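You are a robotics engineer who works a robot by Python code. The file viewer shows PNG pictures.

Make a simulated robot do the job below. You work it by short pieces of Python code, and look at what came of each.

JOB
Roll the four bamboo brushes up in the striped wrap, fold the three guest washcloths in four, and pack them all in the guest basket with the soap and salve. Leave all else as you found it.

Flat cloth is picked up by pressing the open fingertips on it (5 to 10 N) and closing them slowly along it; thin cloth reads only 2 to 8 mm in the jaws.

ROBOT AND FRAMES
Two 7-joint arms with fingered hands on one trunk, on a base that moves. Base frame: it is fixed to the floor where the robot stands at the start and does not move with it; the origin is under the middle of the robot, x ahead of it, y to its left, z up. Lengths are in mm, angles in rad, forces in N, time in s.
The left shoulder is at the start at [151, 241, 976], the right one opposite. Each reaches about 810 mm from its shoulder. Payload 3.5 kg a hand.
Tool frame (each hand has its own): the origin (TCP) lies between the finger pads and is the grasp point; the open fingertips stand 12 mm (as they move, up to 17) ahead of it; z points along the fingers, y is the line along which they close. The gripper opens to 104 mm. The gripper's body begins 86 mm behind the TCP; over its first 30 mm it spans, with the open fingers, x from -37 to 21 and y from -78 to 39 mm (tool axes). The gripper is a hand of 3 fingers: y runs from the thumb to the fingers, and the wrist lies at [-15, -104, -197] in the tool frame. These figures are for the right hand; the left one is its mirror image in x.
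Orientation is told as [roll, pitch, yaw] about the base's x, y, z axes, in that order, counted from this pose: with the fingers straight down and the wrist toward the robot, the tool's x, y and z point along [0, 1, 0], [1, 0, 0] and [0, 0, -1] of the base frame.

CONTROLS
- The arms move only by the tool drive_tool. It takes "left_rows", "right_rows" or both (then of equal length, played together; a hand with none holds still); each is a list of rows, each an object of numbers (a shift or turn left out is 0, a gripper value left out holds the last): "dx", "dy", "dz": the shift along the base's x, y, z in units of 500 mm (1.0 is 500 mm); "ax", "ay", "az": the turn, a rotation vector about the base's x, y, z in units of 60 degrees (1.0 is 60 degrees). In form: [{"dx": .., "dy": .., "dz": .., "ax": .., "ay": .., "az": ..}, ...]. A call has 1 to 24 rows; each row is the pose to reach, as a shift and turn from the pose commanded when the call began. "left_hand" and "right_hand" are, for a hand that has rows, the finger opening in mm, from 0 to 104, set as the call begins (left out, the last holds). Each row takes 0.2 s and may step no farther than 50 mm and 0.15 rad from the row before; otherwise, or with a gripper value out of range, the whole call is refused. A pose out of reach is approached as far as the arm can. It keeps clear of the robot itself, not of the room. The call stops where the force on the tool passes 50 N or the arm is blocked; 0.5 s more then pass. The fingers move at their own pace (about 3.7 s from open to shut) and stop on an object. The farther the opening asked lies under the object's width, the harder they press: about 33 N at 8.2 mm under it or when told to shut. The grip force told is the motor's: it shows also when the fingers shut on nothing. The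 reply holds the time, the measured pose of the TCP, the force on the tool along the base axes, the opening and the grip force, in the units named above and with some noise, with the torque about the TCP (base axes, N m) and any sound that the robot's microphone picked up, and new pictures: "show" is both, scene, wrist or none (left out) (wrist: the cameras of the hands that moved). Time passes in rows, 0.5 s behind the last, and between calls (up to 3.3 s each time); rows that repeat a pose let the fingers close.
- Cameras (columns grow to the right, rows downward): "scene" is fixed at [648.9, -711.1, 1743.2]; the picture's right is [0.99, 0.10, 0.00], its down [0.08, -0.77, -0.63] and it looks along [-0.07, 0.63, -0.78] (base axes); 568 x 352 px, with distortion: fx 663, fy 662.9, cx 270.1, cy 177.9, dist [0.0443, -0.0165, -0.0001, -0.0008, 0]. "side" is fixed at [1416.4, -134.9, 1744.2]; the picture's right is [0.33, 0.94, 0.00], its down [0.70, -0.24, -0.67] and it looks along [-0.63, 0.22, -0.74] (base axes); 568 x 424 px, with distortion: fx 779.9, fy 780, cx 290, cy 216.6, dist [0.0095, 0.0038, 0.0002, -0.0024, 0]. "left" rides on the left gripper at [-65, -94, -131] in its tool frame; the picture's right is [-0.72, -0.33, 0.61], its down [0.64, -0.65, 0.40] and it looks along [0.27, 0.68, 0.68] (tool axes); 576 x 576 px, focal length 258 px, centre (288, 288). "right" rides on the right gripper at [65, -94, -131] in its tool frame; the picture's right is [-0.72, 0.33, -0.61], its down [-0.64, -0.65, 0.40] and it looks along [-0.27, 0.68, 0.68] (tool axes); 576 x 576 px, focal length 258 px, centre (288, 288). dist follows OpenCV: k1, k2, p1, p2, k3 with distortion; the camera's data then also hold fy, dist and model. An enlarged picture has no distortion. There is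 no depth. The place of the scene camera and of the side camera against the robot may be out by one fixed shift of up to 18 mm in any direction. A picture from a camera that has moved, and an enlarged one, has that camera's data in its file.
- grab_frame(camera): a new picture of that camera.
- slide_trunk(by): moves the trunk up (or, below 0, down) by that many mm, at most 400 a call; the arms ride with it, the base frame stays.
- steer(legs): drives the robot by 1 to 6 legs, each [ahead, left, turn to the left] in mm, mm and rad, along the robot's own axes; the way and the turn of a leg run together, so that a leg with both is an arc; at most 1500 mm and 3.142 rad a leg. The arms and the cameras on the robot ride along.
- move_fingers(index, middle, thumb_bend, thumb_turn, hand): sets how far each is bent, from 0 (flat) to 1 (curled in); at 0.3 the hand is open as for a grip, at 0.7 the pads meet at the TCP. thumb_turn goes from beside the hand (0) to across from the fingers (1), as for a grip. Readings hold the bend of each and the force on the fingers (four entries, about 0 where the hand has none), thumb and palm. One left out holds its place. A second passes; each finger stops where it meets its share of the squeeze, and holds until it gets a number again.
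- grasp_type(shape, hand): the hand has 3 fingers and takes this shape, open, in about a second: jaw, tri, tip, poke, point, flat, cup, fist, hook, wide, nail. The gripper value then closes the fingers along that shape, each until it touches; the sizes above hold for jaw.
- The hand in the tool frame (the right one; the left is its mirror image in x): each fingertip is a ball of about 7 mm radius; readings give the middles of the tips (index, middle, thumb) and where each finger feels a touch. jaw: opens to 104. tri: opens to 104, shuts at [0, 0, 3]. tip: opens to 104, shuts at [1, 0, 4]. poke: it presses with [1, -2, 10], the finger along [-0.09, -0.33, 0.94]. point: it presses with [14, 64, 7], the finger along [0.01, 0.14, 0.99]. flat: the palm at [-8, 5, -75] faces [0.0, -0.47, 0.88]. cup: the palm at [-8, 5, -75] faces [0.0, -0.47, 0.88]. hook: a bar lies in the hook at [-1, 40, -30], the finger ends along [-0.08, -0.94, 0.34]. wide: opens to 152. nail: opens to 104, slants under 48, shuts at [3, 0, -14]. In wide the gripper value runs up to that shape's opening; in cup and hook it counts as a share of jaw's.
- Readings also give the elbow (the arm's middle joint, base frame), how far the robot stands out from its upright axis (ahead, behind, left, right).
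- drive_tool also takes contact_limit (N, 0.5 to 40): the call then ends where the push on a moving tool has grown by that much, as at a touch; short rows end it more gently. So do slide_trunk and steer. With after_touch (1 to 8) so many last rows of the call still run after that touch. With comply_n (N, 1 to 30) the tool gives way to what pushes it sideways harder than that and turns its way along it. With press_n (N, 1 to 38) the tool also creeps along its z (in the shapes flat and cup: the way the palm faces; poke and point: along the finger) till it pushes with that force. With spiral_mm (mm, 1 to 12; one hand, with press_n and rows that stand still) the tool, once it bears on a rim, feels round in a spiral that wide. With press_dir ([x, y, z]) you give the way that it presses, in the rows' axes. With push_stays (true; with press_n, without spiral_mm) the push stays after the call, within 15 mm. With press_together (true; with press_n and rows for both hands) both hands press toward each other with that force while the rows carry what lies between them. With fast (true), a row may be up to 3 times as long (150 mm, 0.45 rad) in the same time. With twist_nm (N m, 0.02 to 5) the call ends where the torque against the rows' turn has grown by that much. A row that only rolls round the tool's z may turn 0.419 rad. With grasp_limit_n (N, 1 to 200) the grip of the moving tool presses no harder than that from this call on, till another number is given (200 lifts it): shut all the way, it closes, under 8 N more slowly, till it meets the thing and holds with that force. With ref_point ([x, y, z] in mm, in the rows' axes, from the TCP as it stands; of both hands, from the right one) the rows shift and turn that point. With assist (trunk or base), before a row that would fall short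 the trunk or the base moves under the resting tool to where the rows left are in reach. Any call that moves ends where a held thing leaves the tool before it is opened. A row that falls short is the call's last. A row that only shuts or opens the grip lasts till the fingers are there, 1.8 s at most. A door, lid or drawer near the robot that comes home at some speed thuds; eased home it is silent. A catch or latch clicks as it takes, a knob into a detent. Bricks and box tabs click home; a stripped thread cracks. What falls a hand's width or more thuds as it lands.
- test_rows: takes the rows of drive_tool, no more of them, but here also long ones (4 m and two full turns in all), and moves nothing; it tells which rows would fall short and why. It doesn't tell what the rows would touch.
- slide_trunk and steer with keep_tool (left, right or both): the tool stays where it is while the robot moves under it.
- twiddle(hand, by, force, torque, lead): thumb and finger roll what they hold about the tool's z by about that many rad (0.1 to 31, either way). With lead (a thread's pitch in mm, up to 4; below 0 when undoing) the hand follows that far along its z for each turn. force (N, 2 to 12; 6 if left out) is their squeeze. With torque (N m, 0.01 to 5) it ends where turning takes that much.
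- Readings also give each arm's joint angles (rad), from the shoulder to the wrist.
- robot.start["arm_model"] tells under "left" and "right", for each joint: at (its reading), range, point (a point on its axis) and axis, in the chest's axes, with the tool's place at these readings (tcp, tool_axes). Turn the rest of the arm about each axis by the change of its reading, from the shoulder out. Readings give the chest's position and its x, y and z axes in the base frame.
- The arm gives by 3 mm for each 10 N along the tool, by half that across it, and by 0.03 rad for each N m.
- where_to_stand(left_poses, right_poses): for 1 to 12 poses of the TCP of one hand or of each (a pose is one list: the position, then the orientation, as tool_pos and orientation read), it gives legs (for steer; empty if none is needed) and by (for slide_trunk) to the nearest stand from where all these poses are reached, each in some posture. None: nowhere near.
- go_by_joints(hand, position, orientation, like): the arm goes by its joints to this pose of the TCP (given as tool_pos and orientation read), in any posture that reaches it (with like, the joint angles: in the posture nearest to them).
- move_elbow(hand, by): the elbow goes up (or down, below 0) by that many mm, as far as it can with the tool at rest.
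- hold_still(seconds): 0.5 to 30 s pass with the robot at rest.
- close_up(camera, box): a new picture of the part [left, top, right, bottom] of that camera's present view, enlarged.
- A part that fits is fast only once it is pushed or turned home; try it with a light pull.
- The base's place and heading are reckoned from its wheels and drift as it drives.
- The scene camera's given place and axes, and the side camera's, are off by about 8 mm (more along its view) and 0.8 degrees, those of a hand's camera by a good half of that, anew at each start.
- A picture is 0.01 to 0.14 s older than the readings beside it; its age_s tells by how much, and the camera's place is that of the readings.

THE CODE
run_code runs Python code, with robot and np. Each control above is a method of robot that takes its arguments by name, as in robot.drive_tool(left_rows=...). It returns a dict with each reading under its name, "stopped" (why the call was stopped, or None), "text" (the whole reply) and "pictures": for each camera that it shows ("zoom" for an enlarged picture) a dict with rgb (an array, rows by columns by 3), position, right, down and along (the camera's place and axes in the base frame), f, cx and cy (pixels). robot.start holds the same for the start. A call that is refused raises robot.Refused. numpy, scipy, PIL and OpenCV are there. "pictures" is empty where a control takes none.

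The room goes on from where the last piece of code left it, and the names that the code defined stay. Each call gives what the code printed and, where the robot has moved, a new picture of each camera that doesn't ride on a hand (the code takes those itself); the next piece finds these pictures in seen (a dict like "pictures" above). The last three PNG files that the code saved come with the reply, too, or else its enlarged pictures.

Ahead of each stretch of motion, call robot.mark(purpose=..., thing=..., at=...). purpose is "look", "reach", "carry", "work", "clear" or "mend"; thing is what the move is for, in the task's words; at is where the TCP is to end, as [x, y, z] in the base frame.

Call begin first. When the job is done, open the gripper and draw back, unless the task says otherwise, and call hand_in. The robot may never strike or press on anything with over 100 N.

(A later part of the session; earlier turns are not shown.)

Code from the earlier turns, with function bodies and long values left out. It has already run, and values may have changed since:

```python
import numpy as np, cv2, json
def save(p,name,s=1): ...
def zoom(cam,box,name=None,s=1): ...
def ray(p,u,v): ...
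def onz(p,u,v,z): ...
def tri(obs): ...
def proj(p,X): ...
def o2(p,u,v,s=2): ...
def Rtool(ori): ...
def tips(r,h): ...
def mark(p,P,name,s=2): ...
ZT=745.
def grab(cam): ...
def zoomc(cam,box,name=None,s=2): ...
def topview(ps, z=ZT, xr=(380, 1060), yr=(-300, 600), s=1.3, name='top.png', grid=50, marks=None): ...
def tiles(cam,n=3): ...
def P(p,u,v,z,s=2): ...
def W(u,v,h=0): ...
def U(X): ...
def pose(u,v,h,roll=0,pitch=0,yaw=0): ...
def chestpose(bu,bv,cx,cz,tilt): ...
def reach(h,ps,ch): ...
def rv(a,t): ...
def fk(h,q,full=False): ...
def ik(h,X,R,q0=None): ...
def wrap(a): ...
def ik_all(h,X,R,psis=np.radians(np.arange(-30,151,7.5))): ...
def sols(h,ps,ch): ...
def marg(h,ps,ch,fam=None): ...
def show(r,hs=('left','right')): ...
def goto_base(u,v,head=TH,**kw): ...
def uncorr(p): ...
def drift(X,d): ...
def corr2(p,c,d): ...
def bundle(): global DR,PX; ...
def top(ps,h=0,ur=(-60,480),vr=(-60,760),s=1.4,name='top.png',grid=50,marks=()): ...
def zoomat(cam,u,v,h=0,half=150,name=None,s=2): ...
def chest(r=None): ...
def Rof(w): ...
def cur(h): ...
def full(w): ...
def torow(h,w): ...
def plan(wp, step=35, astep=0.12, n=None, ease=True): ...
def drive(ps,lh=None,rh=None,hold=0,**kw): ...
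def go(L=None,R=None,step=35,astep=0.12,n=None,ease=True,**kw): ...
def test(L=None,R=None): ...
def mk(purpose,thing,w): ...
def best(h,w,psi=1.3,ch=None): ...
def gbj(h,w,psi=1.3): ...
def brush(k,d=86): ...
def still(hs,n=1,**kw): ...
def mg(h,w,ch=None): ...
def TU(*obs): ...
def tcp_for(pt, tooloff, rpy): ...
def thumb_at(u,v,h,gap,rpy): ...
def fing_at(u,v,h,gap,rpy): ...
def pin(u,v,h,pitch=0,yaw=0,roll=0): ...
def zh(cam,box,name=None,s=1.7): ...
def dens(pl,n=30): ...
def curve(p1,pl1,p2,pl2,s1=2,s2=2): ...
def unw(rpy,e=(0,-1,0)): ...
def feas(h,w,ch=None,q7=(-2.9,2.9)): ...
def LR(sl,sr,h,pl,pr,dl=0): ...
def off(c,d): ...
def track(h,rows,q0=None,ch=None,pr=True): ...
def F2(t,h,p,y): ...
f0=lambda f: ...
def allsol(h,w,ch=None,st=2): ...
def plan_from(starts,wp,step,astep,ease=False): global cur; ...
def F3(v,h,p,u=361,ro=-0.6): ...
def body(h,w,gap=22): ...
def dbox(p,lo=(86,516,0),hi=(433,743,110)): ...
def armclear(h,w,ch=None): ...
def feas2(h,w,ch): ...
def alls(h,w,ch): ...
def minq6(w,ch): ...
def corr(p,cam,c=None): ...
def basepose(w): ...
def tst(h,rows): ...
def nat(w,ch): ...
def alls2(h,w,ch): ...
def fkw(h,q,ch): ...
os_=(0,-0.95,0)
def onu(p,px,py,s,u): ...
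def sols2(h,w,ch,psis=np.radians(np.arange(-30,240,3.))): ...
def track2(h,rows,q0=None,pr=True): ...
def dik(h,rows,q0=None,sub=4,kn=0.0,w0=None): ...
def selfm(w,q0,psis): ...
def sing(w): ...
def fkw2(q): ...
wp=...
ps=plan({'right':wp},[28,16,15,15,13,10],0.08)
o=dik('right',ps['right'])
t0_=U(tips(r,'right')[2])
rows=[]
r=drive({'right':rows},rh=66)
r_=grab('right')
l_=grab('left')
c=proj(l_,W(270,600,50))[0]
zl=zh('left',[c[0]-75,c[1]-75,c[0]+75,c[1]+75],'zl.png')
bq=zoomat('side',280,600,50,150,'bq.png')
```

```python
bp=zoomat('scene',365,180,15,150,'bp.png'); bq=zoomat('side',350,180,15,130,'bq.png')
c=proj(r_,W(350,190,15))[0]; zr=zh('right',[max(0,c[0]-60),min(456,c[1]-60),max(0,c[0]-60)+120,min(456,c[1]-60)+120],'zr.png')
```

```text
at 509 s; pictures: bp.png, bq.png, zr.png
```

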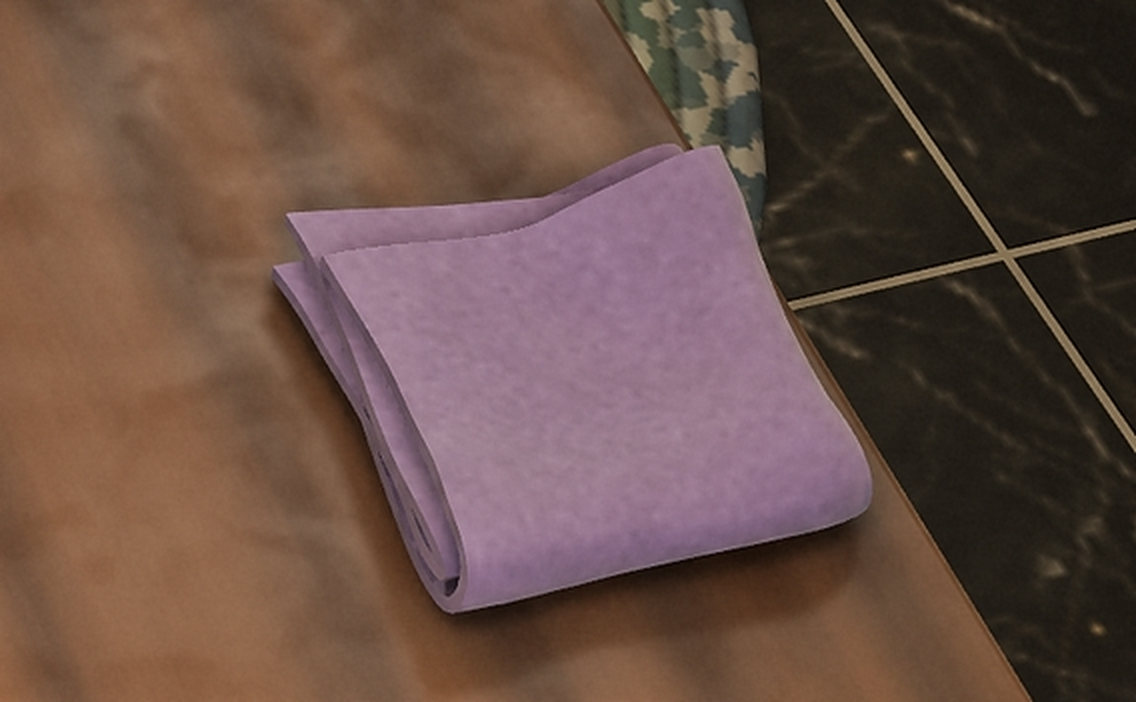

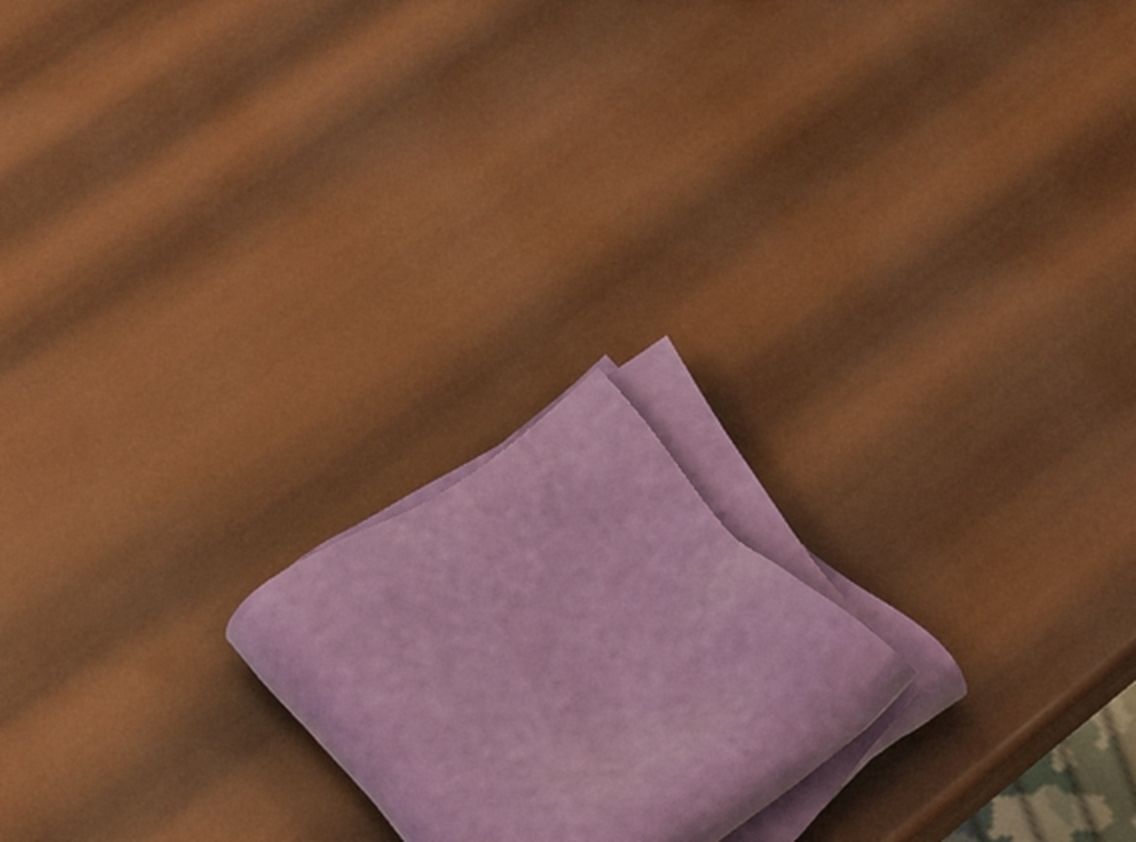

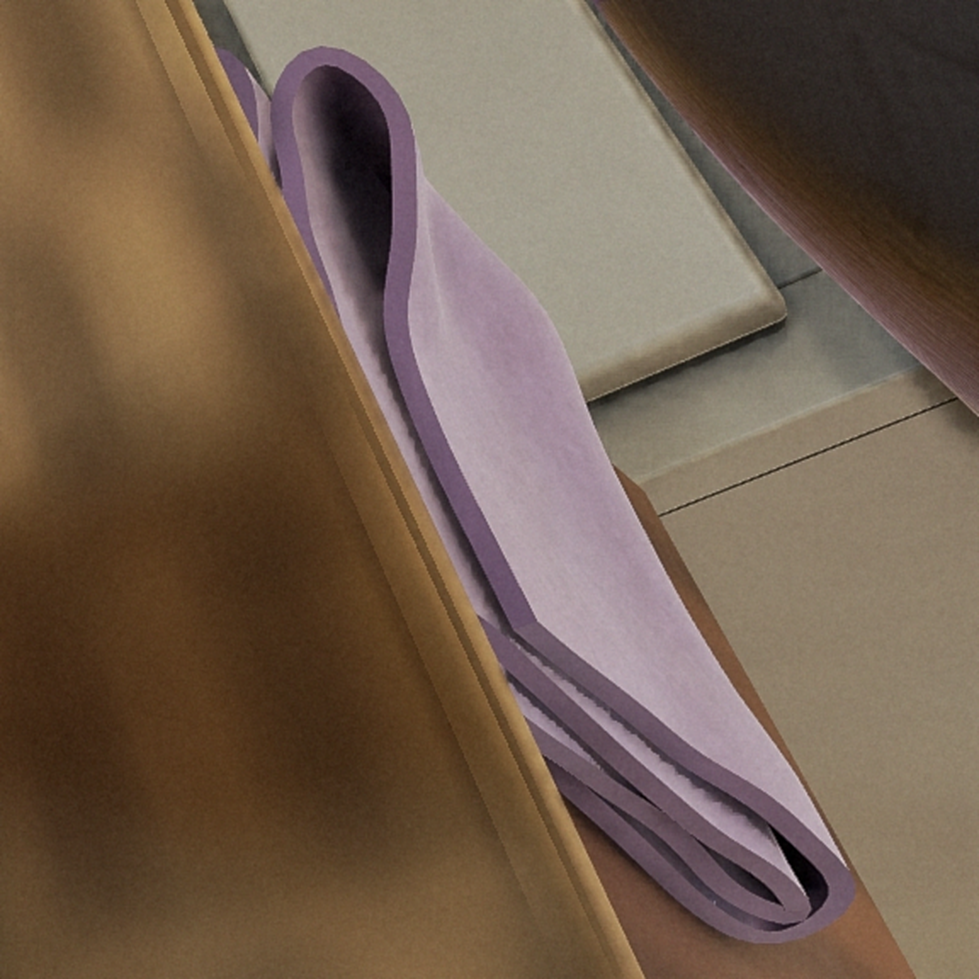

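```python
print('L1',TU((bp,322,254,2),(bq,600,364,2)),'L2',TU((bp,287,213,2),(bq,667,336,2)),'L3',TU((bp,273,267,2),(bq,605,355,2)))
print('top spine end',TU((bp,718,147,2),(bq,914,672,2)),'bot spine end',TU((bp,678,146,2),(bq,966,690,2)))
for px,h in [((452,612),10),((870,505),15),((835,405),25),((790,305),22),((370,430),4)]: print(px,U(P(bp,*px,ZT+h,2)).round(0))
for px,h in [((870,762),6),((800,838),6),((228,635),14)]: print(px,U(P(bq,*px,ZT+h,2)).round(0))
o3=(0,0.27,0)
st=fing_at(443,178,10,104,o3); print(np.round(st,1), nat(st,chest()))
```

```text
L1 (array([310. , 223.1,  24.8]), [0.3, 0.3]) L2 (array([310.5, 244.4,  16.6]), [0.1, 0.1]) L3 (array([302.1, 231.9,  10.9]), [0.0, 0.0])
top spine end (array([421.4, 219.9,  35.4]), [0.5, 0.5]) bot spine end (array([423.9, 236.6,  13.9]), [2.1, 2.1])
(452, 612) [302. 116.  10.]
(870, 505) [417. 114.  15.]
(835, 405) [417. 140.  25.]
(790, 305) [423. 175.  22.]
(370, 430) [308. 179.   4.]
(870, 762) [421. 209.   6.]
(800, 838) [424. 184.   6.]
(228, 635) [304. 115.  14.]
[386.9 178.   29.7   0.    0.3   0. ] (68, 0.38, [1.38, 0.59, -1.09, 0.42, 1.3, -1.02, -0.24], [78.0, 245.0, 308.0])
at 509 s; pictures: none, as the robot has not moved
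```

```python
o3=(0,0.27,0); VP=174.5
hov=fing_at(438,VP,50,104,o3)
wpA=[(222,598,125,0,-0.3,0),(235,560,165,0,-0.18,0),(290,420,168,0,0.03,0),(365,235,125,0,0.24,0),hov]
rowsA=plan({'right':wpA},[26,34,44,45,32],0.11)['right']; oA=dik('right',rowsA)
print(len(rowsA),tst('right',rowsA),oA[-1][0].round(2),oA[-1][4].round())
wpB=[fing_at(439,VP,22,104,o3),fing_at(436,VP,10.5,104,o3),fing_at(424,VP,10,104,o3),fing_at(87,VP,10,104,o3)]
rowsB=plan_from({'right':hov},{'right':wpB},[16,10,10,22],0.1)['right']; oB=dik('right',rowsB,q0=oA[-1][0],w0=hov)
for w,x in list(zip(rowsB,oB))[::3]+[(rowsB[-1],oB[-1])]: print(np.round(w[:3]),x[0].round(2),round(x[1],2),x[4].round())
G=94
wpC=[fing_at(103,VP,30,104,o3),fing_at(90,VP,62,G,(0,0.12,0)),fing_at(30,VP,64,G,(0,-0.3,0)),thumb_at(-78,VP,-12,G,(0,-0.68,0)),thumb_at(-52,VP,-43,G,os_)]
rowsC=plan_from({'right':rowsB[-1]},{'right':wpC},28,0.11)['right']
for psi in (None,45,55,65):
    q0=oB[-1][0] if psi is None else min([s for s in sols2('right',rowsB[-1],chest()) if s[1][1]<1.57 and s[1][5]<0],key=lambda s:abs(np.degrees(s[0])-psi))[1]
    oC=dik('right',rowsC,q0=q0,w0=rowsB[-1]); print(psi,q0.round(2),fkw('right',q0,chest())[1],'->',oC[-1][0].round(2),oC[-1][4].round(),round(max(x[1] for x in oC),2),round(max(x[3] for x in oC),3))
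```

```text
17 every row is in reach [ 1.46  0.73 -1.3   0.66  1.42 -1.06 -0.1 ] [ 62. 210. 330.]
[383. 174.  52.] [ 1.43  0.7  -1.3   0.59  1.43 -1.03 -0.14] 0.07 [ 66. 220. 323.]
[371. 174.  30.] [ 1.38  0.74 -1.3   0.67  1.43 -0.98 -0.09] 0.13 [ 55. 209. 312.]
[331. 174.  30.] [ 1.32  0.95 -1.33  1.04  1.37 -0.97  0.11] 0.11 [ 11. 163. 316.]
[281. 174.  30.] [ 1.26  1.13 -1.35  1.34  1.32 -0.93  0.26] 0.1 [-34. 130. 326.]
[220. 174.  30.] [ 1.19  1.33 -1.37  1.63  1.26 -0.88  0.39] 0.09 [-84. 105. 345.]
[148. 174.  30.] [ 1.12  1.54 -1.42  1.89  1.18 -0.77  0.52] 0.09 [-139.   90.  375.]
[ 62. 174.  30.] [ 1.04  1.78 -1.53  2.13  1.03 -0.62  0.65] 0.08 [-197.   89.  418.]
[ 31. 174.  30.] [ 1.02  1.86 -1.59  2.2   0.96 -0.55  0.69] 0.08 [-216.   93.  433.]
None [ 1.02  1.86 -1.59  2.2   0.96 -0.55  0.69] [-216.   93.  433.] -> [ 2.2   2.57 -2.57  1.73  0.31  0.89  0.32] [-382.  211.  267.] 0.24 0.475
45 [-0.41  0.61  0.68  2.2   0.88 -1.49 -0.08] [-287.  202.  185.] -> [-0.35 -0.16  1.17  1.66  2.12 -1.26 -1.85] [-317.  412.  128.] 0.2 0.002
55 [-0.52  0.71  0.67  2.2   0.93 -1.38  0.01] [-294.  179.  214.] -> [-0.4  -0.14  1.1   1.66  2.19 -1.2  -1.88] [-331.  405.  135.] 0.23 0.002
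65 [-0.67  0.86  0.67  2.2   0.98 -1.22  0.13] [-297.  150.  257.] -> [-0.47 -0.1   1.02  1.66  2.27 -1.14 -1.93] [-345.  396.  144.] 0.28 0.003
at 509 s; pictures: scene, side
```

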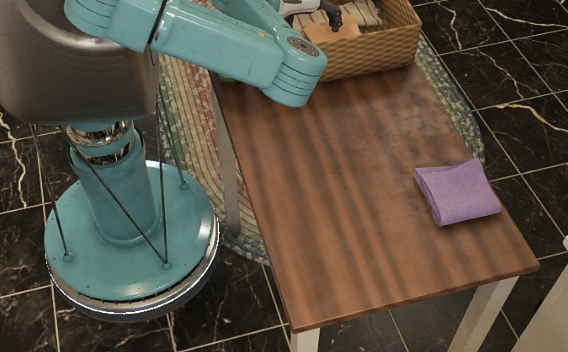

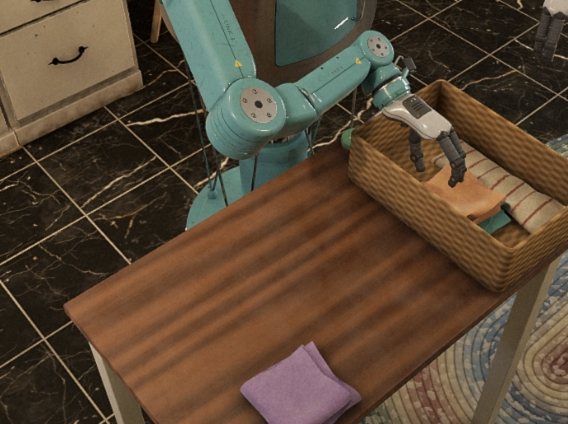

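```python
ch=chest()
grip=full(thumb_at(-6,VP,13,0,os_))
rowsD=plan_from({'right':rowsC[-1]},{'right':[thumb_at(0,VP,-42,G,os_),thumb_at(-14,VP,-15,G,os_),grip]},10,0.1)['right']
wpE=[(22,VP,70,0,-0.78,0),(85,VP+5,122,0,-0.48,0),(190,235,160,0,-0.28,0),(290,390,210,0,-0.33,0),(330,520,240,0,-0.42,0),(345,600,235,0,-0.5,0)]
rowsE=plan_from({'right':grip},{'right':wpE},[22,30,38,44,44,36],0.1)['right']; print(len(rowsE))
for psi in (20,35,50,60):
    q0=min([s for s in sols2('right',hov,ch) if s[1][1]<1.57 and s[1][5]<0],key=lambda s:abs(np.degrees(s[0])-psi))[1]
    print('psi',psi,q0.round(2),fkw('right',q0,ch)[1]); q=q0; w=hov
    for nm,rr_ in (('B',rowsB),('C',rowsC),('D',rowsD),('E',rowsE)):
        o=dik('right',rr_,q0=q,w0=w); q=o[-1][0]; w=rr_[-1]
        print('   ',nm,q.round(2),o[-1][4].round(),'step',round(max(x[1] for x in o),2),'marg',round(min(x[2] for x in o),2),'err',round(max(x[3] for x in o),3),'min elbow h',round(min(x[4][2] for x in o)))
```

```text
19
psi 20 [ 1.21  0.51 -0.2   0.66  0.54 -1.33 -0.29] [ 69. 249. 280.]
    B [-0.38  0.57  0.69  2.2   0.86 -1.53 -0.11] [-283.  210.  176.] step 0.14 marg 0.31 err 0.001 min elbow h 173
    C [-0.33 -0.17  1.19  1.66  2.1  -1.28 -1.83] [-312.  415.  126.] step 0.2 marg 0.16 err 0.002 min elbow h 126
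    D [-0.32 -0.17  1.17  1.75  2.06 -1.22 -1.76] [-310.  416.  125.] step 0.04 marg 0.23 err 0.0 min elbow h 115
    E [ 0.88 -0.01 -0.68  1.89 -0.29 -1.54  0.64] [ 36. 412. 176.] step 0.31 marg 0.14 err 0.003 min elbow h 130
psi 35 [ 1.24  0.59 -0.47  0.66  0.77 -1.28 -0.22] [ 64. 235. 289.]
    B [-0.69  0.87  0.67  2.2   0.99 -1.2   0.14] [-296.  147.  261.] step 0.21 marg 0.31 err 0.001 min elbow h 230
    C [-0.47 -0.1   1.01  1.66  2.28 -1.14 -1.94] [-346.  395.  145.] step 0.29 marg 0.16 err 0.003 min elbow h 145
    D [-0.47 -0.09  1.    1.75  2.25 -1.07 -1.88] [-346.  394.  145.] step 0.04 marg 0.31 err 0.0 min elbow h 132
    E [ 1.03  0.15 -0.87  1.89 -0.14 -1.59  0.87] [ 64. 369. 207.] step 0.55 marg 0.14 err 0.007 min elbow h 154
psi 50 [ 1.3   0.66 -0.75  0.66  1.   -1.21 -0.16] [ 62. 223. 302.]
    B [ 0.38  1.91 -1.09  2.2   0.77 -0.39  1.  ] [-173.   97.  472.] step 0.18 marg 0.31 err 0.001 min elbow h 265
    C [ 2.2   2.57 -2.57  1.73  0.3   0.89  0.32] [-382.  211.  266.] step 0.34 marg 0.0 err 0.472 min elbow h 266
    D [ 2.19  2.57 -2.57  1.8   0.33  0.82  0.32] [-384.  211.  269.] step 0.05 marg 0.0 err 0.464 min elbow h 243
    E [ 2.08  0.28 -2.05  1.89  0.56 -1.33  1.96] [113. 335. 475.] step 0.24 marg 0.0 err 0.272 min elbow h 285
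psi 60 [ 1.34  0.69 -0.93  0.66  1.14 -1.16 -0.13] [ 61. 218. 311.]
    B [ 0.58  1.88 -1.25  2.2   0.86 -0.44  0.87] [-189.   95.  459.] step 0.14 marg 0.31 err 0.001 min elbow h 283
    C [ 2.2   2.57 -2.57  1.73  0.3   0.89  0.32] [-382.  211.  266.] step 0.32 marg 0.0 err 0.473 min elbow h 266
    D [ 2.19  2.57 -2.57  1.8   0.33  0.82  0.32] [-384.  211.  269.] step 0.05 marg 0.0 err 0.464 min elbow h 243
    E [ 2.08  0.28 -2.05  1.89  0.56 -1.33  1.96] [113. 335. 475.] step 0.24 marg 0.0 err 0.272 min elbow h 285
at 509 s; pictures: none, as the robot has not moved
```

```python
mk('reach','purple guest washcloth',fing_at(436,VP,10,104,o3))
r=drive({'right':rowsA},rh=104)
eh=U(r['right_elbow'])[2]
r=robot.move_elbow(hand='right',by=float(283-eh)); show(r,['right'])
print([U(t).round(0) for t in tips(r,'right')])
r_=grab('right'); save(r_,'r_.png',1.6)
bp=zoomat('scene',380,180,25,150,'bp.png')
```

```text
t 512.4 stopped: None 
  right uvh [381.8 174.2  69.4] rpy [-0.    0.28  0.  ] F [0. 0. 0.] gap 102.1 grip 0.1 q [ 1.44  0.72 -1.24  0.64  1.38 -1.08 -0.11] elb [ 64. 214. 327.]
   ["right joints allow a turn about the tool's z of: [1.047, -0.175]"]
t 513.8 stopped: None 
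  right uvh [382.3 175.1  69.9] rpy [0.   0.27 0.  ] F [-0.7  0.3  0.1] gap 102.1 grip 0.0 q [ 1.24  0.57 -0.44  0.64  0.74 -1.28 -0.23] elb [ 66. 239. 291.]
[array([437., 181.,  52.]), array([438., 164.,  49.]), array([324., 175.,  84.])]
at 514 s; pictures: scene, side, r_.png, bp.png
```

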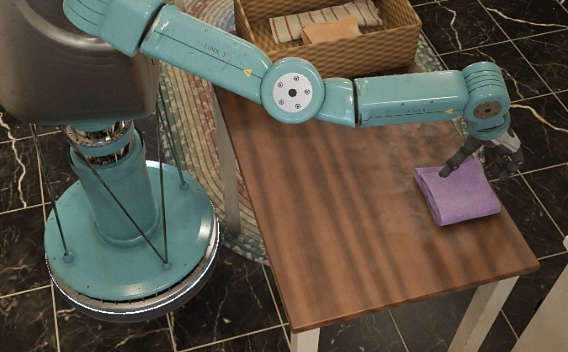

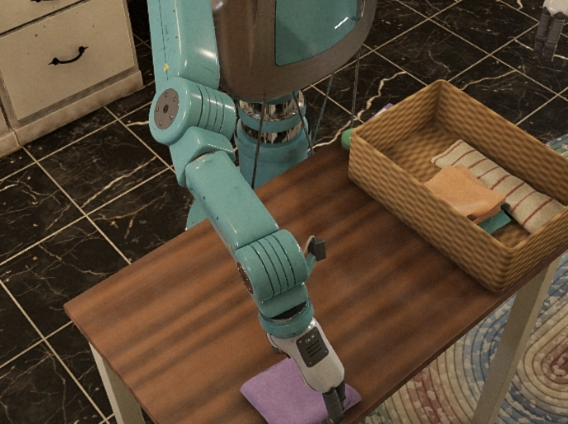

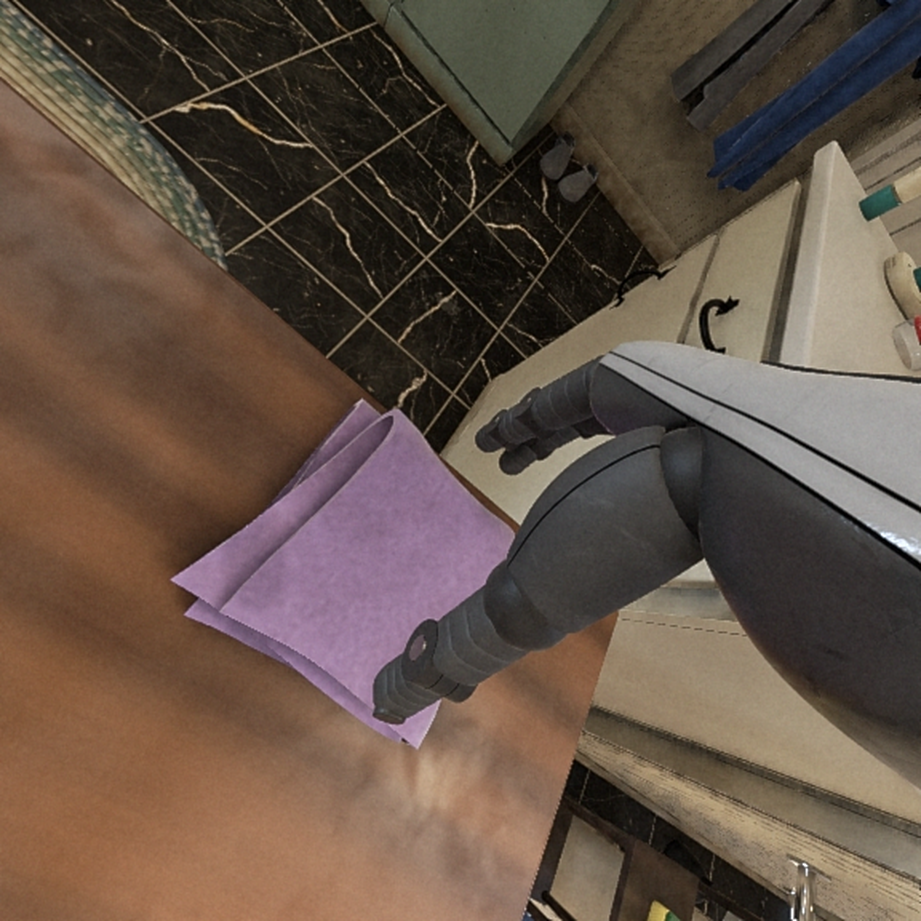

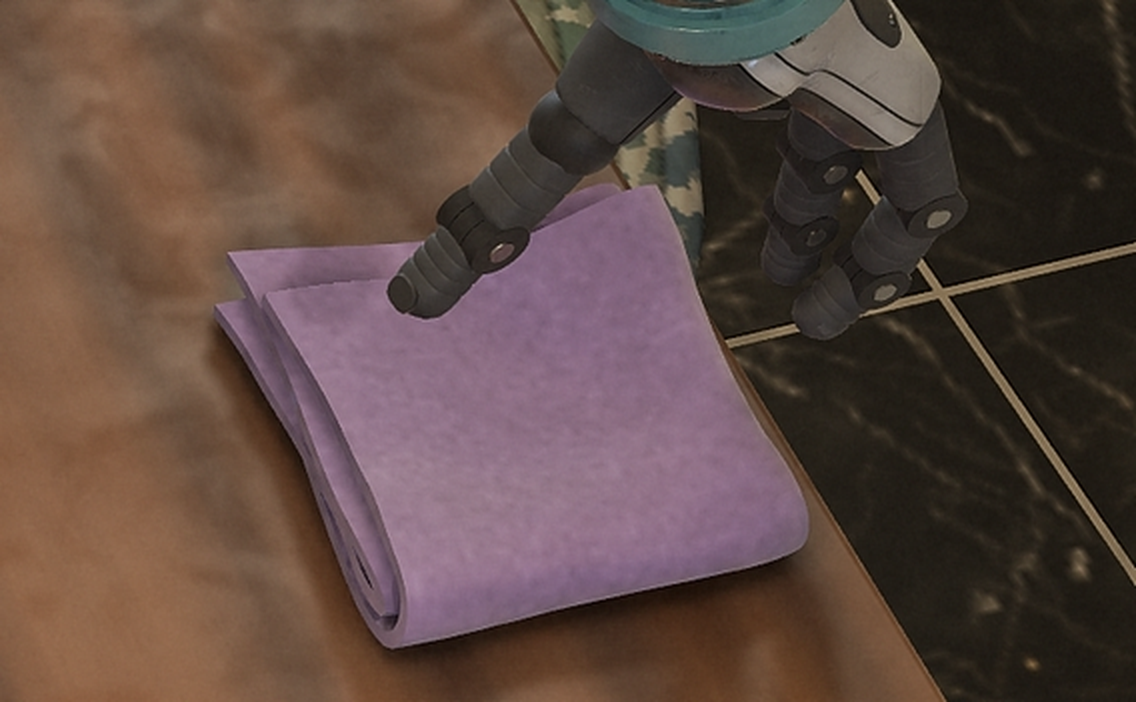

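```python
wp=[fing_at(439,VP,22,104,o3),fing_at(437,VP,10.5,104,o3),fing_at(424,VP,10,104,o3),fing_at(260,VP,10,104,o3)]
ps=plan({'right':wp},[16,10,10,20],0.1)
print(len(ps['right']),tst('right',ps['right']))
mk('work','purple guest washcloth',fing_at(88,VP,10,104,o3))
r=drive(ps)
print([U(t).round(0) for t in tips(r,'right')])
r_=grab('right'); save(r_,'r_.png',1.6)
bp=zoomat('scene',200,175,20,170,'bp.png'); bq=zoomat('side',200,175,20,150,'bq.png')
```

```text
14 every row is in reach
t 517.1 stopped: None 
  right uvh [204.4 174.7  30.3] rpy [-0.    0.27  0.  ] F [0.8 0.2 0.3] gap 102.1 grip 0.1 q [ 0.32  0.99 -0.1   1.69  0.94 -1.31  0.16] elb [-122.  140.  232.]
   ["right joints allow a turn about the tool's z of: [2.793, -1.571]"]
[array([259., 181.,  12.]), array([260., 164.,  10.]), array([146., 175.,  44.])]
at 517 s; pictures: scene, side, r_.png, bp.png, bq.png
```

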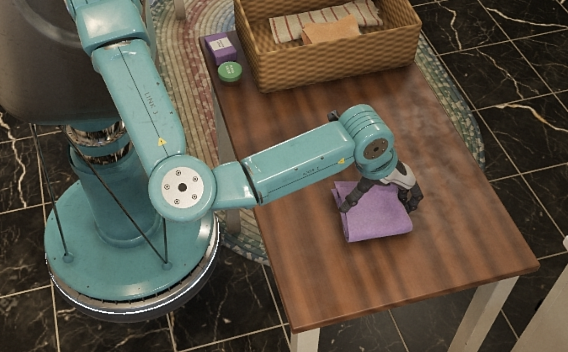

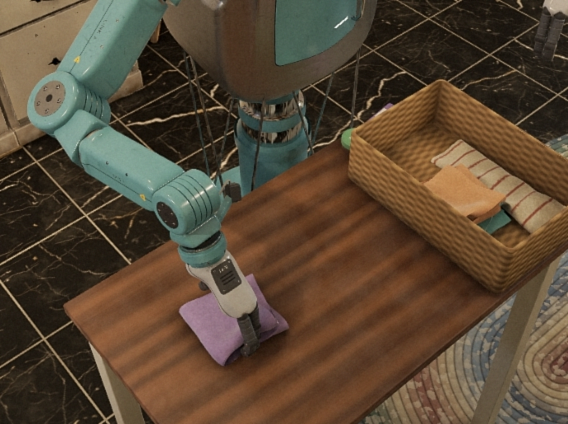

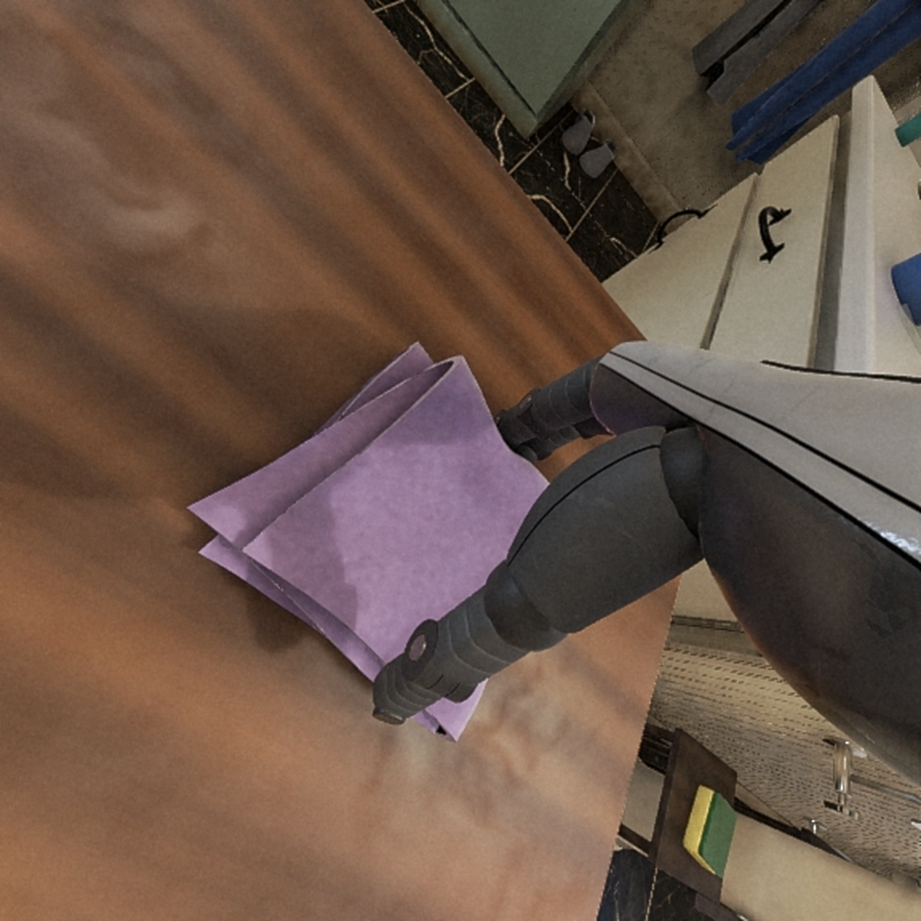

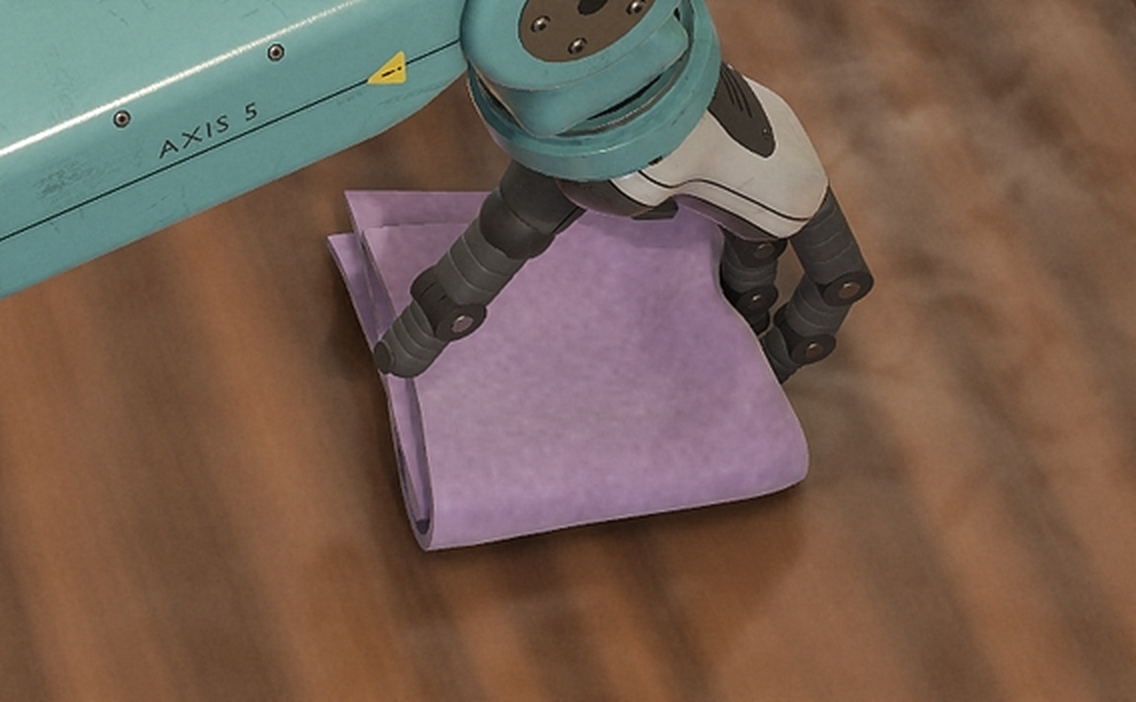

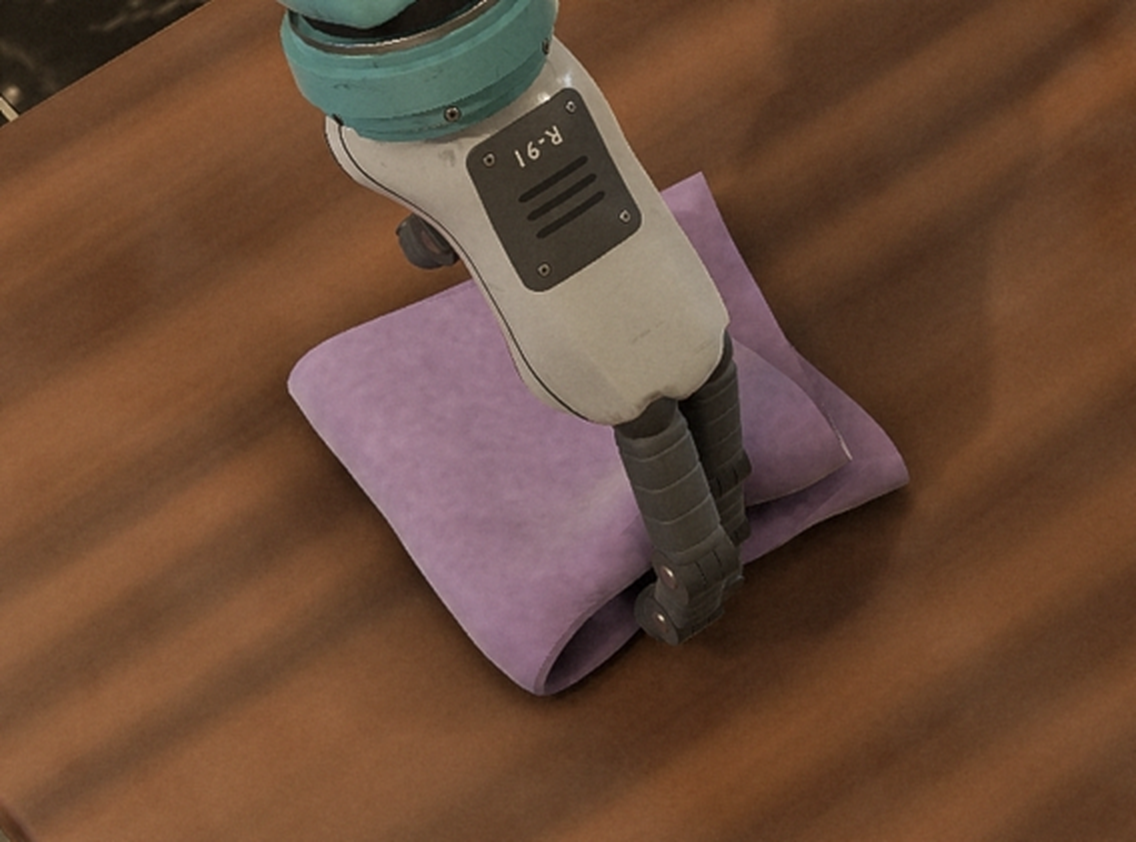

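```python
print('L2',TU((bp,344,190,2),(bq,702,172,2),(r_,187,509,1.6)),'L3',TU((bp,328,236,2),(r_,198,552,1.6)),'L1',TU((bp,363,229,2),(r_,243,549,1.6)))
print('loop near',TU((bp,428,550,2),(r_,457,741,1.6)),'loop far',TU((bp,805,478,2),(bq,540,693,2)),'bot spine end',TU((bq,907,482,2),(r_,417,343,1.6)))
```

```text
L2 (array([154.8, 257.1,  15.6]), [0.8, 1.0, 1.2]) L3 (array([146.8, 246.8,   7.2]), [0.5, 0.5]) L1 (array([154.3, 236.8,  20.6]), [0.2, 0.2])
loop near (array([138.9, 125.2,  12. ]), [1.7, 1.7]) loop far (array([254.4, 122.5,   7.4]), [0.5, 0.5]) bot spine end (array([269.1, 236.6,  12.5]), [2.4, 2.4])
at 517 s; pictures: none, as the robot has not moved
```

```python
o5=(0,0.27,0.12)
wp=[fing_at(200,182,10,104,(0,0.27,0.1)),fing_at(120,190,10,104,o5),fing_at(88,191,10,104,o5)]
ps=plan({'right':wp},[20,20,13],0.1); o=dik('right',ps['right'])
print(len(ps['right']),tst('right',ps['right']),o[-1][0].round(2),o[-1][4].round())
r=drive(ps)
print([U(t).round(0) for t in tips(r,'right')])
r_=grab('right'); save(r_,'r_.png',1.6)
bp=zoomat('scene',25,195,10,170,'bp.png'); bq=zoomat('side',25,195,10,150,'bq.png')
```

```text
11 every row is in reach [-0.63  0.84  0.64  2.2   1.01 -1.25  0.  ] [-293.  153.  249.]
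t 519.6 stopped: None 
  right uvh [ 31.5 183.6  29.6] rpy [-0.    0.27  0.11] F [ 0.7 -0.8  0.4] gap 102.1 grip 0.0 q [-0.64  0.84  0.65  2.21  1.   -1.24  0.01] elb [-295.  153.  250.]
   ["right joints allow a turn about the tool's z of: [1.222, -3.491]"]
[array([ 86., 196.,  12.]), array([ 88., 179.,   9.]), array([-26., 177.,  43.])]
at 520 s; pictures: scene, side, r_.png, bp.png, bq.png
```

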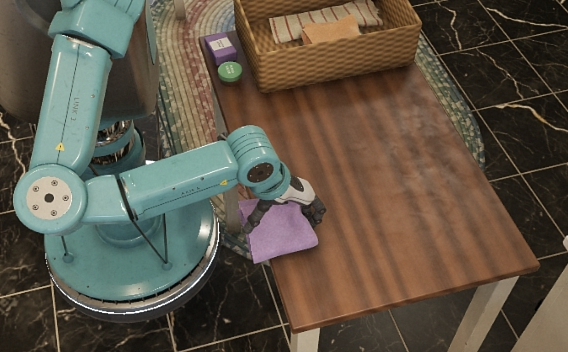

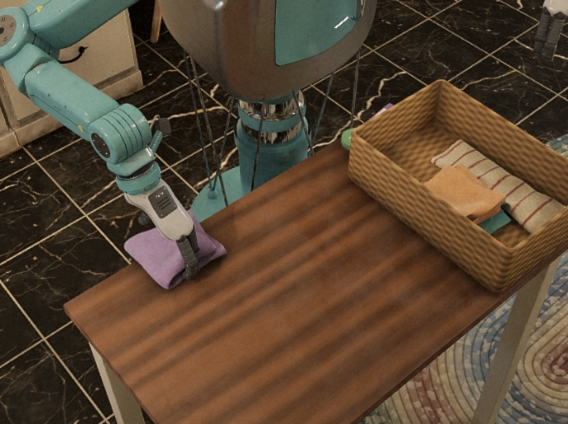

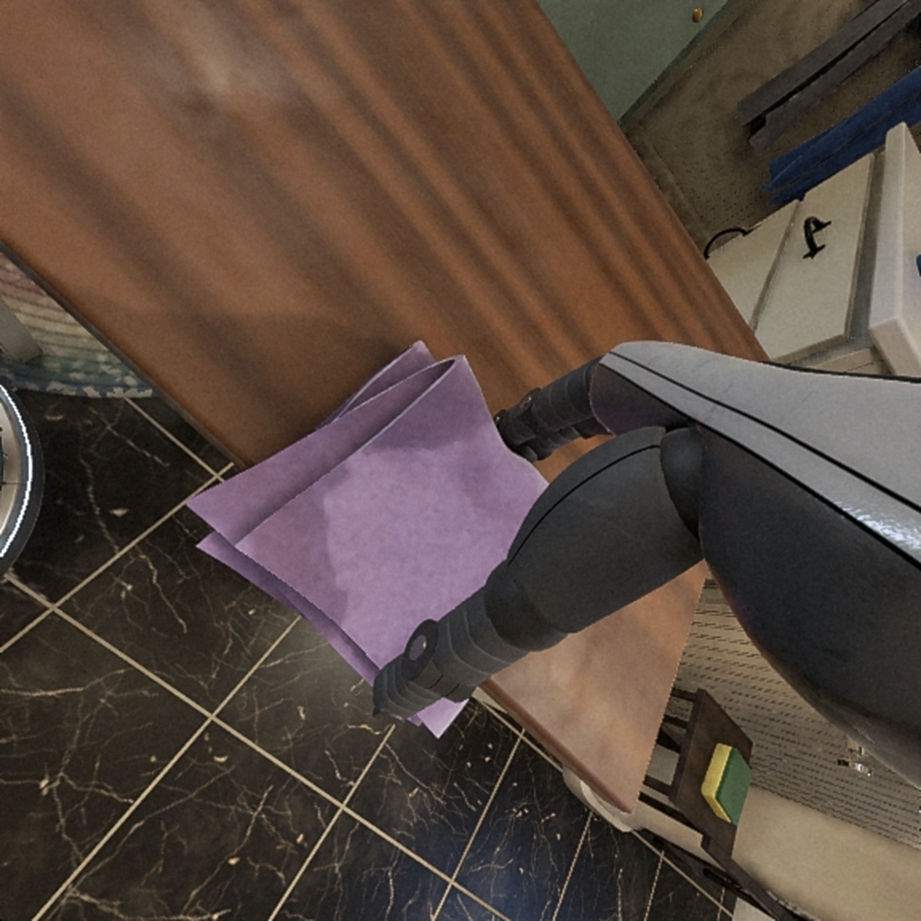

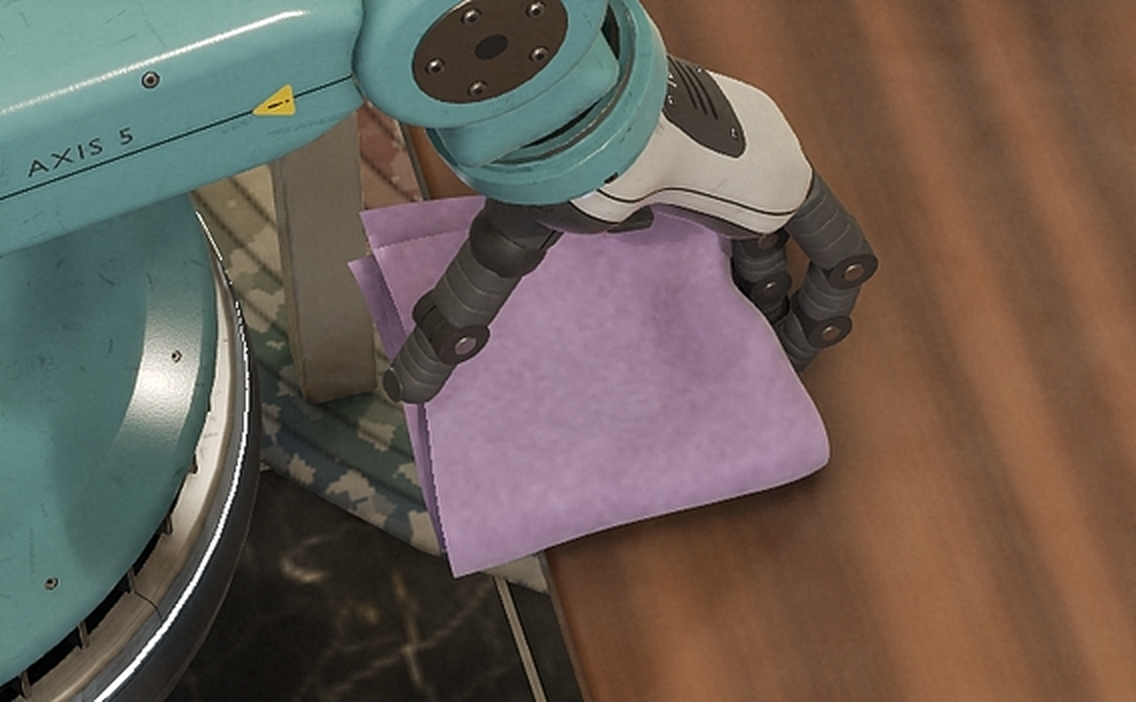

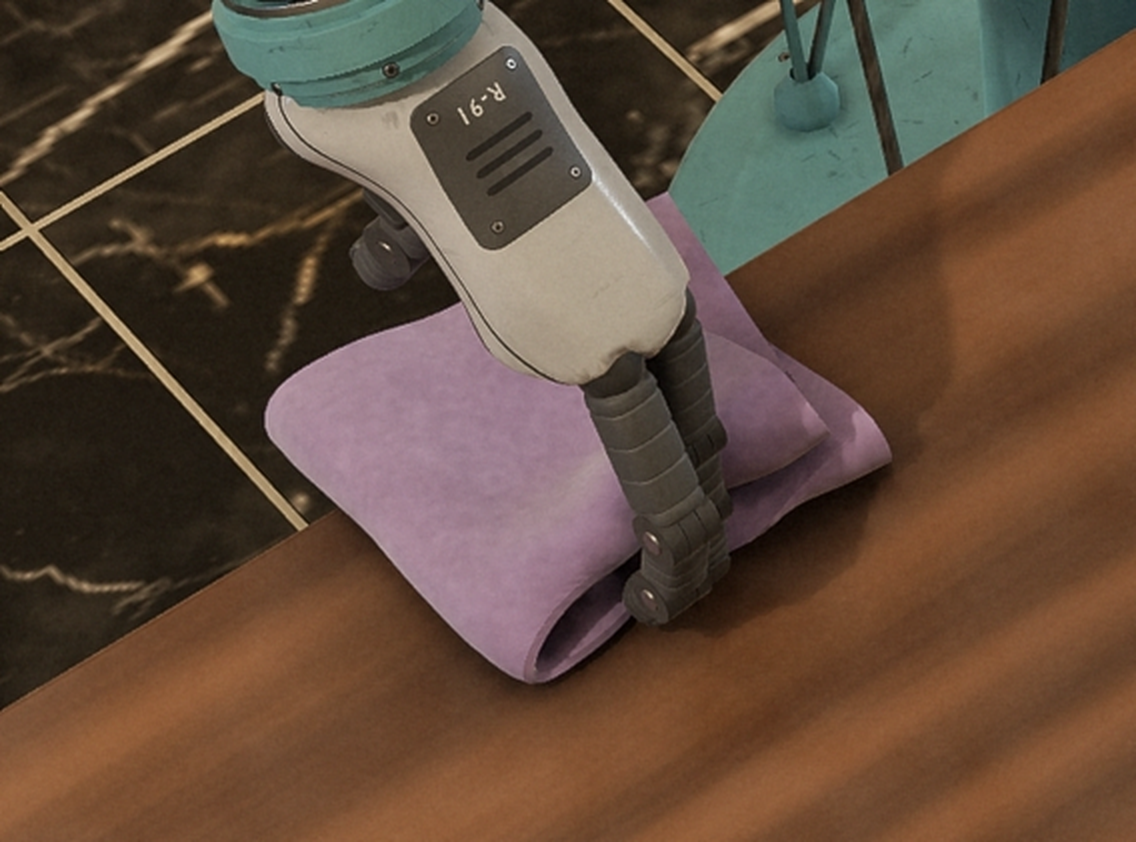

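```python
print('L2',TU((bp,359,212,2),(r_,187,504,1.6)),'L3',TU((bp,347,263,2),(r_,195,546,1.6)),'L1',TU((bp,375,250,2),(r_,234,545,1.6)))
print('loop near',TU((bp,454,577,2),(r_,440,738,1.6)),'loop far',TU((bp,826,462,2),(bq,532,683,2)),'bot spine end',TU((bq,891,458,2),(r_,420,342,1.6)))
VP=189; G=94; os_=(0,-0.95,0)
wpC=[fing_at(104,192,30,104,o5),fing_at(90,191,60,G,(0,0.12,0.1)),fing_at(32,VP,62,G,(0,-0.3,0.05)),thumb_at(-72,VP,-12,G,(0,-0.68,0.01)),thumb_at(-48,VP,-42,G,os_)]
ps=plan({'right':wpC},28,0.11); o=dik('right',ps['right']); print(len(ps['right']),tst('right',ps['right']),o[-1][0].round(2),o[-1][4].round())
for w in ps['right']:
    R_=Rof(w); P0=W(*w[:3]); print(U(P0+R_@np.array([0,G/2+7,4])).round(0),U(P0+R_@np.array([0,-G/2-8,2])).round(0))
```

```text
L2 (array([-25.5, 262.4,  12.4]), [0.5, 0.5]) L3 (array([-32.8, 251. ,   3.5]), [0.7, 0.7]) L1 (array([-25.4, 242.4,  18.8]), [0.9, 0.9])
loop near (array([-28.9, 131.1,   6.8]), [0.4, 0.4]) loop far (array([ 87.1, 139.8,   6.7]), [0.2, 0.2]) bot spine end (array([ 91.1, 253.3,  12.2]), [0.8, 0.8])
14 every row is in reach [-0.46 -0.15  1.01  1.7   2.24 -1.13 -1.93] [-344.  409.  145.]
[ 97. 191.  26.] [ -7. 179.  57.]
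[ 97. 191.  42.] [ -7. 179.  70.]
[ 90. 191.  60.] [-17. 180.  75.]
[ 79. 191.  63.] [-29. 181.  69.]
[ 62. 190.  64.] [-46. 182.  58.]
[ 45. 190.  63.] [-63. 183.  46.]
[ 32. 189.  62.] [-72. 184.  33.]
[ 26. 189.  61.] [-75. 185.  21.]
[ 21. 189.  60.] [-76. 187.   9.]
[ 16. 190.  57.] [-75. 188.  -3.]
[ 13. 190.  55.] [-71. 189. -14.]
[ 13. 190.  52.] [-65. 189. -24.]
[ 14. 189.  49.] [-57. 189. -34.]
[ 16. 189.  46.] [-49. 189. -42.]
at 520 s; pictures: scene, side
```

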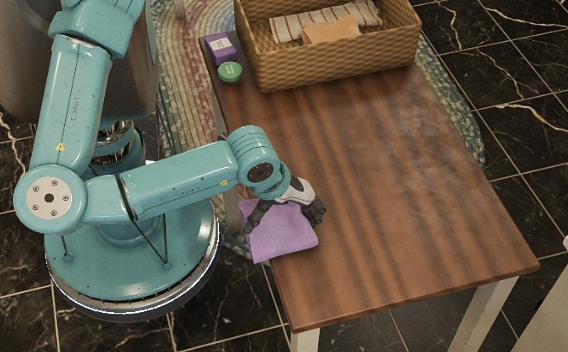

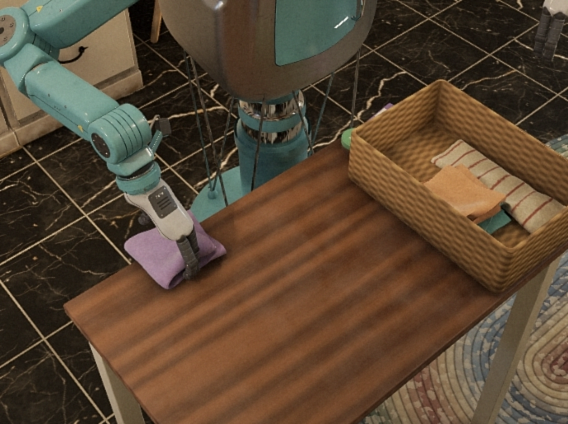

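```python
wpC=[fing_at(104,192,30,104,o5),fing_at(90,191,60,G,(0,0.12,0.1)),fing_at(32,VP,64,G,(0,-0.3,0.05)),thumb_at(-70,VP,-8,G,(0,-0.68,0.01)),thumb_at(-42,VP,-34,G,os_)]
ps=plan({'right':wpC},28,0.11); print(len(ps['right']),tst('right',ps['right']))
mk('reach','purple guest washcloth',(-5,VP,20))
r=drive(ps,rh=G)
print([U(t).round(0) for t in tips(r,'right')])
r_=grab('right')
c=proj(r_,W(-20,VP+8,0))[0]; zr=zh('right',[c[0]-105,c[1]-105,c[0]+105,c[1]+105],None)
a=np.asarray(zr['rgb']).astype(float); save(np.clip(255*(a/255)**0.65,0,255),'zr.png',1.7)
bp=zoomat('scene',0,195,10,170,'bp.png')
```

```text
14 every row is in reach
t 522.9 stopped: None 
  right uvh [-12.1 189.2  11.7] rpy [-0.   -0.95  0.01] F [-0.3 -0.1  1.4] gap 95.4 grip 0.0 q [-0.6  -0.04  0.84  1.74  2.44 -0.98 -2.04] elb [-373.  381.  166.]
   ["right joints allow a turn about the tool's z of: [0.349, -5.236]"]
[array([ 20., 196.,  48.]), array([ 23., 178.,  53.]), array([-42., 189., -35.])]
at 523 s; pictures: scene, side, zr.png, bp.png
```

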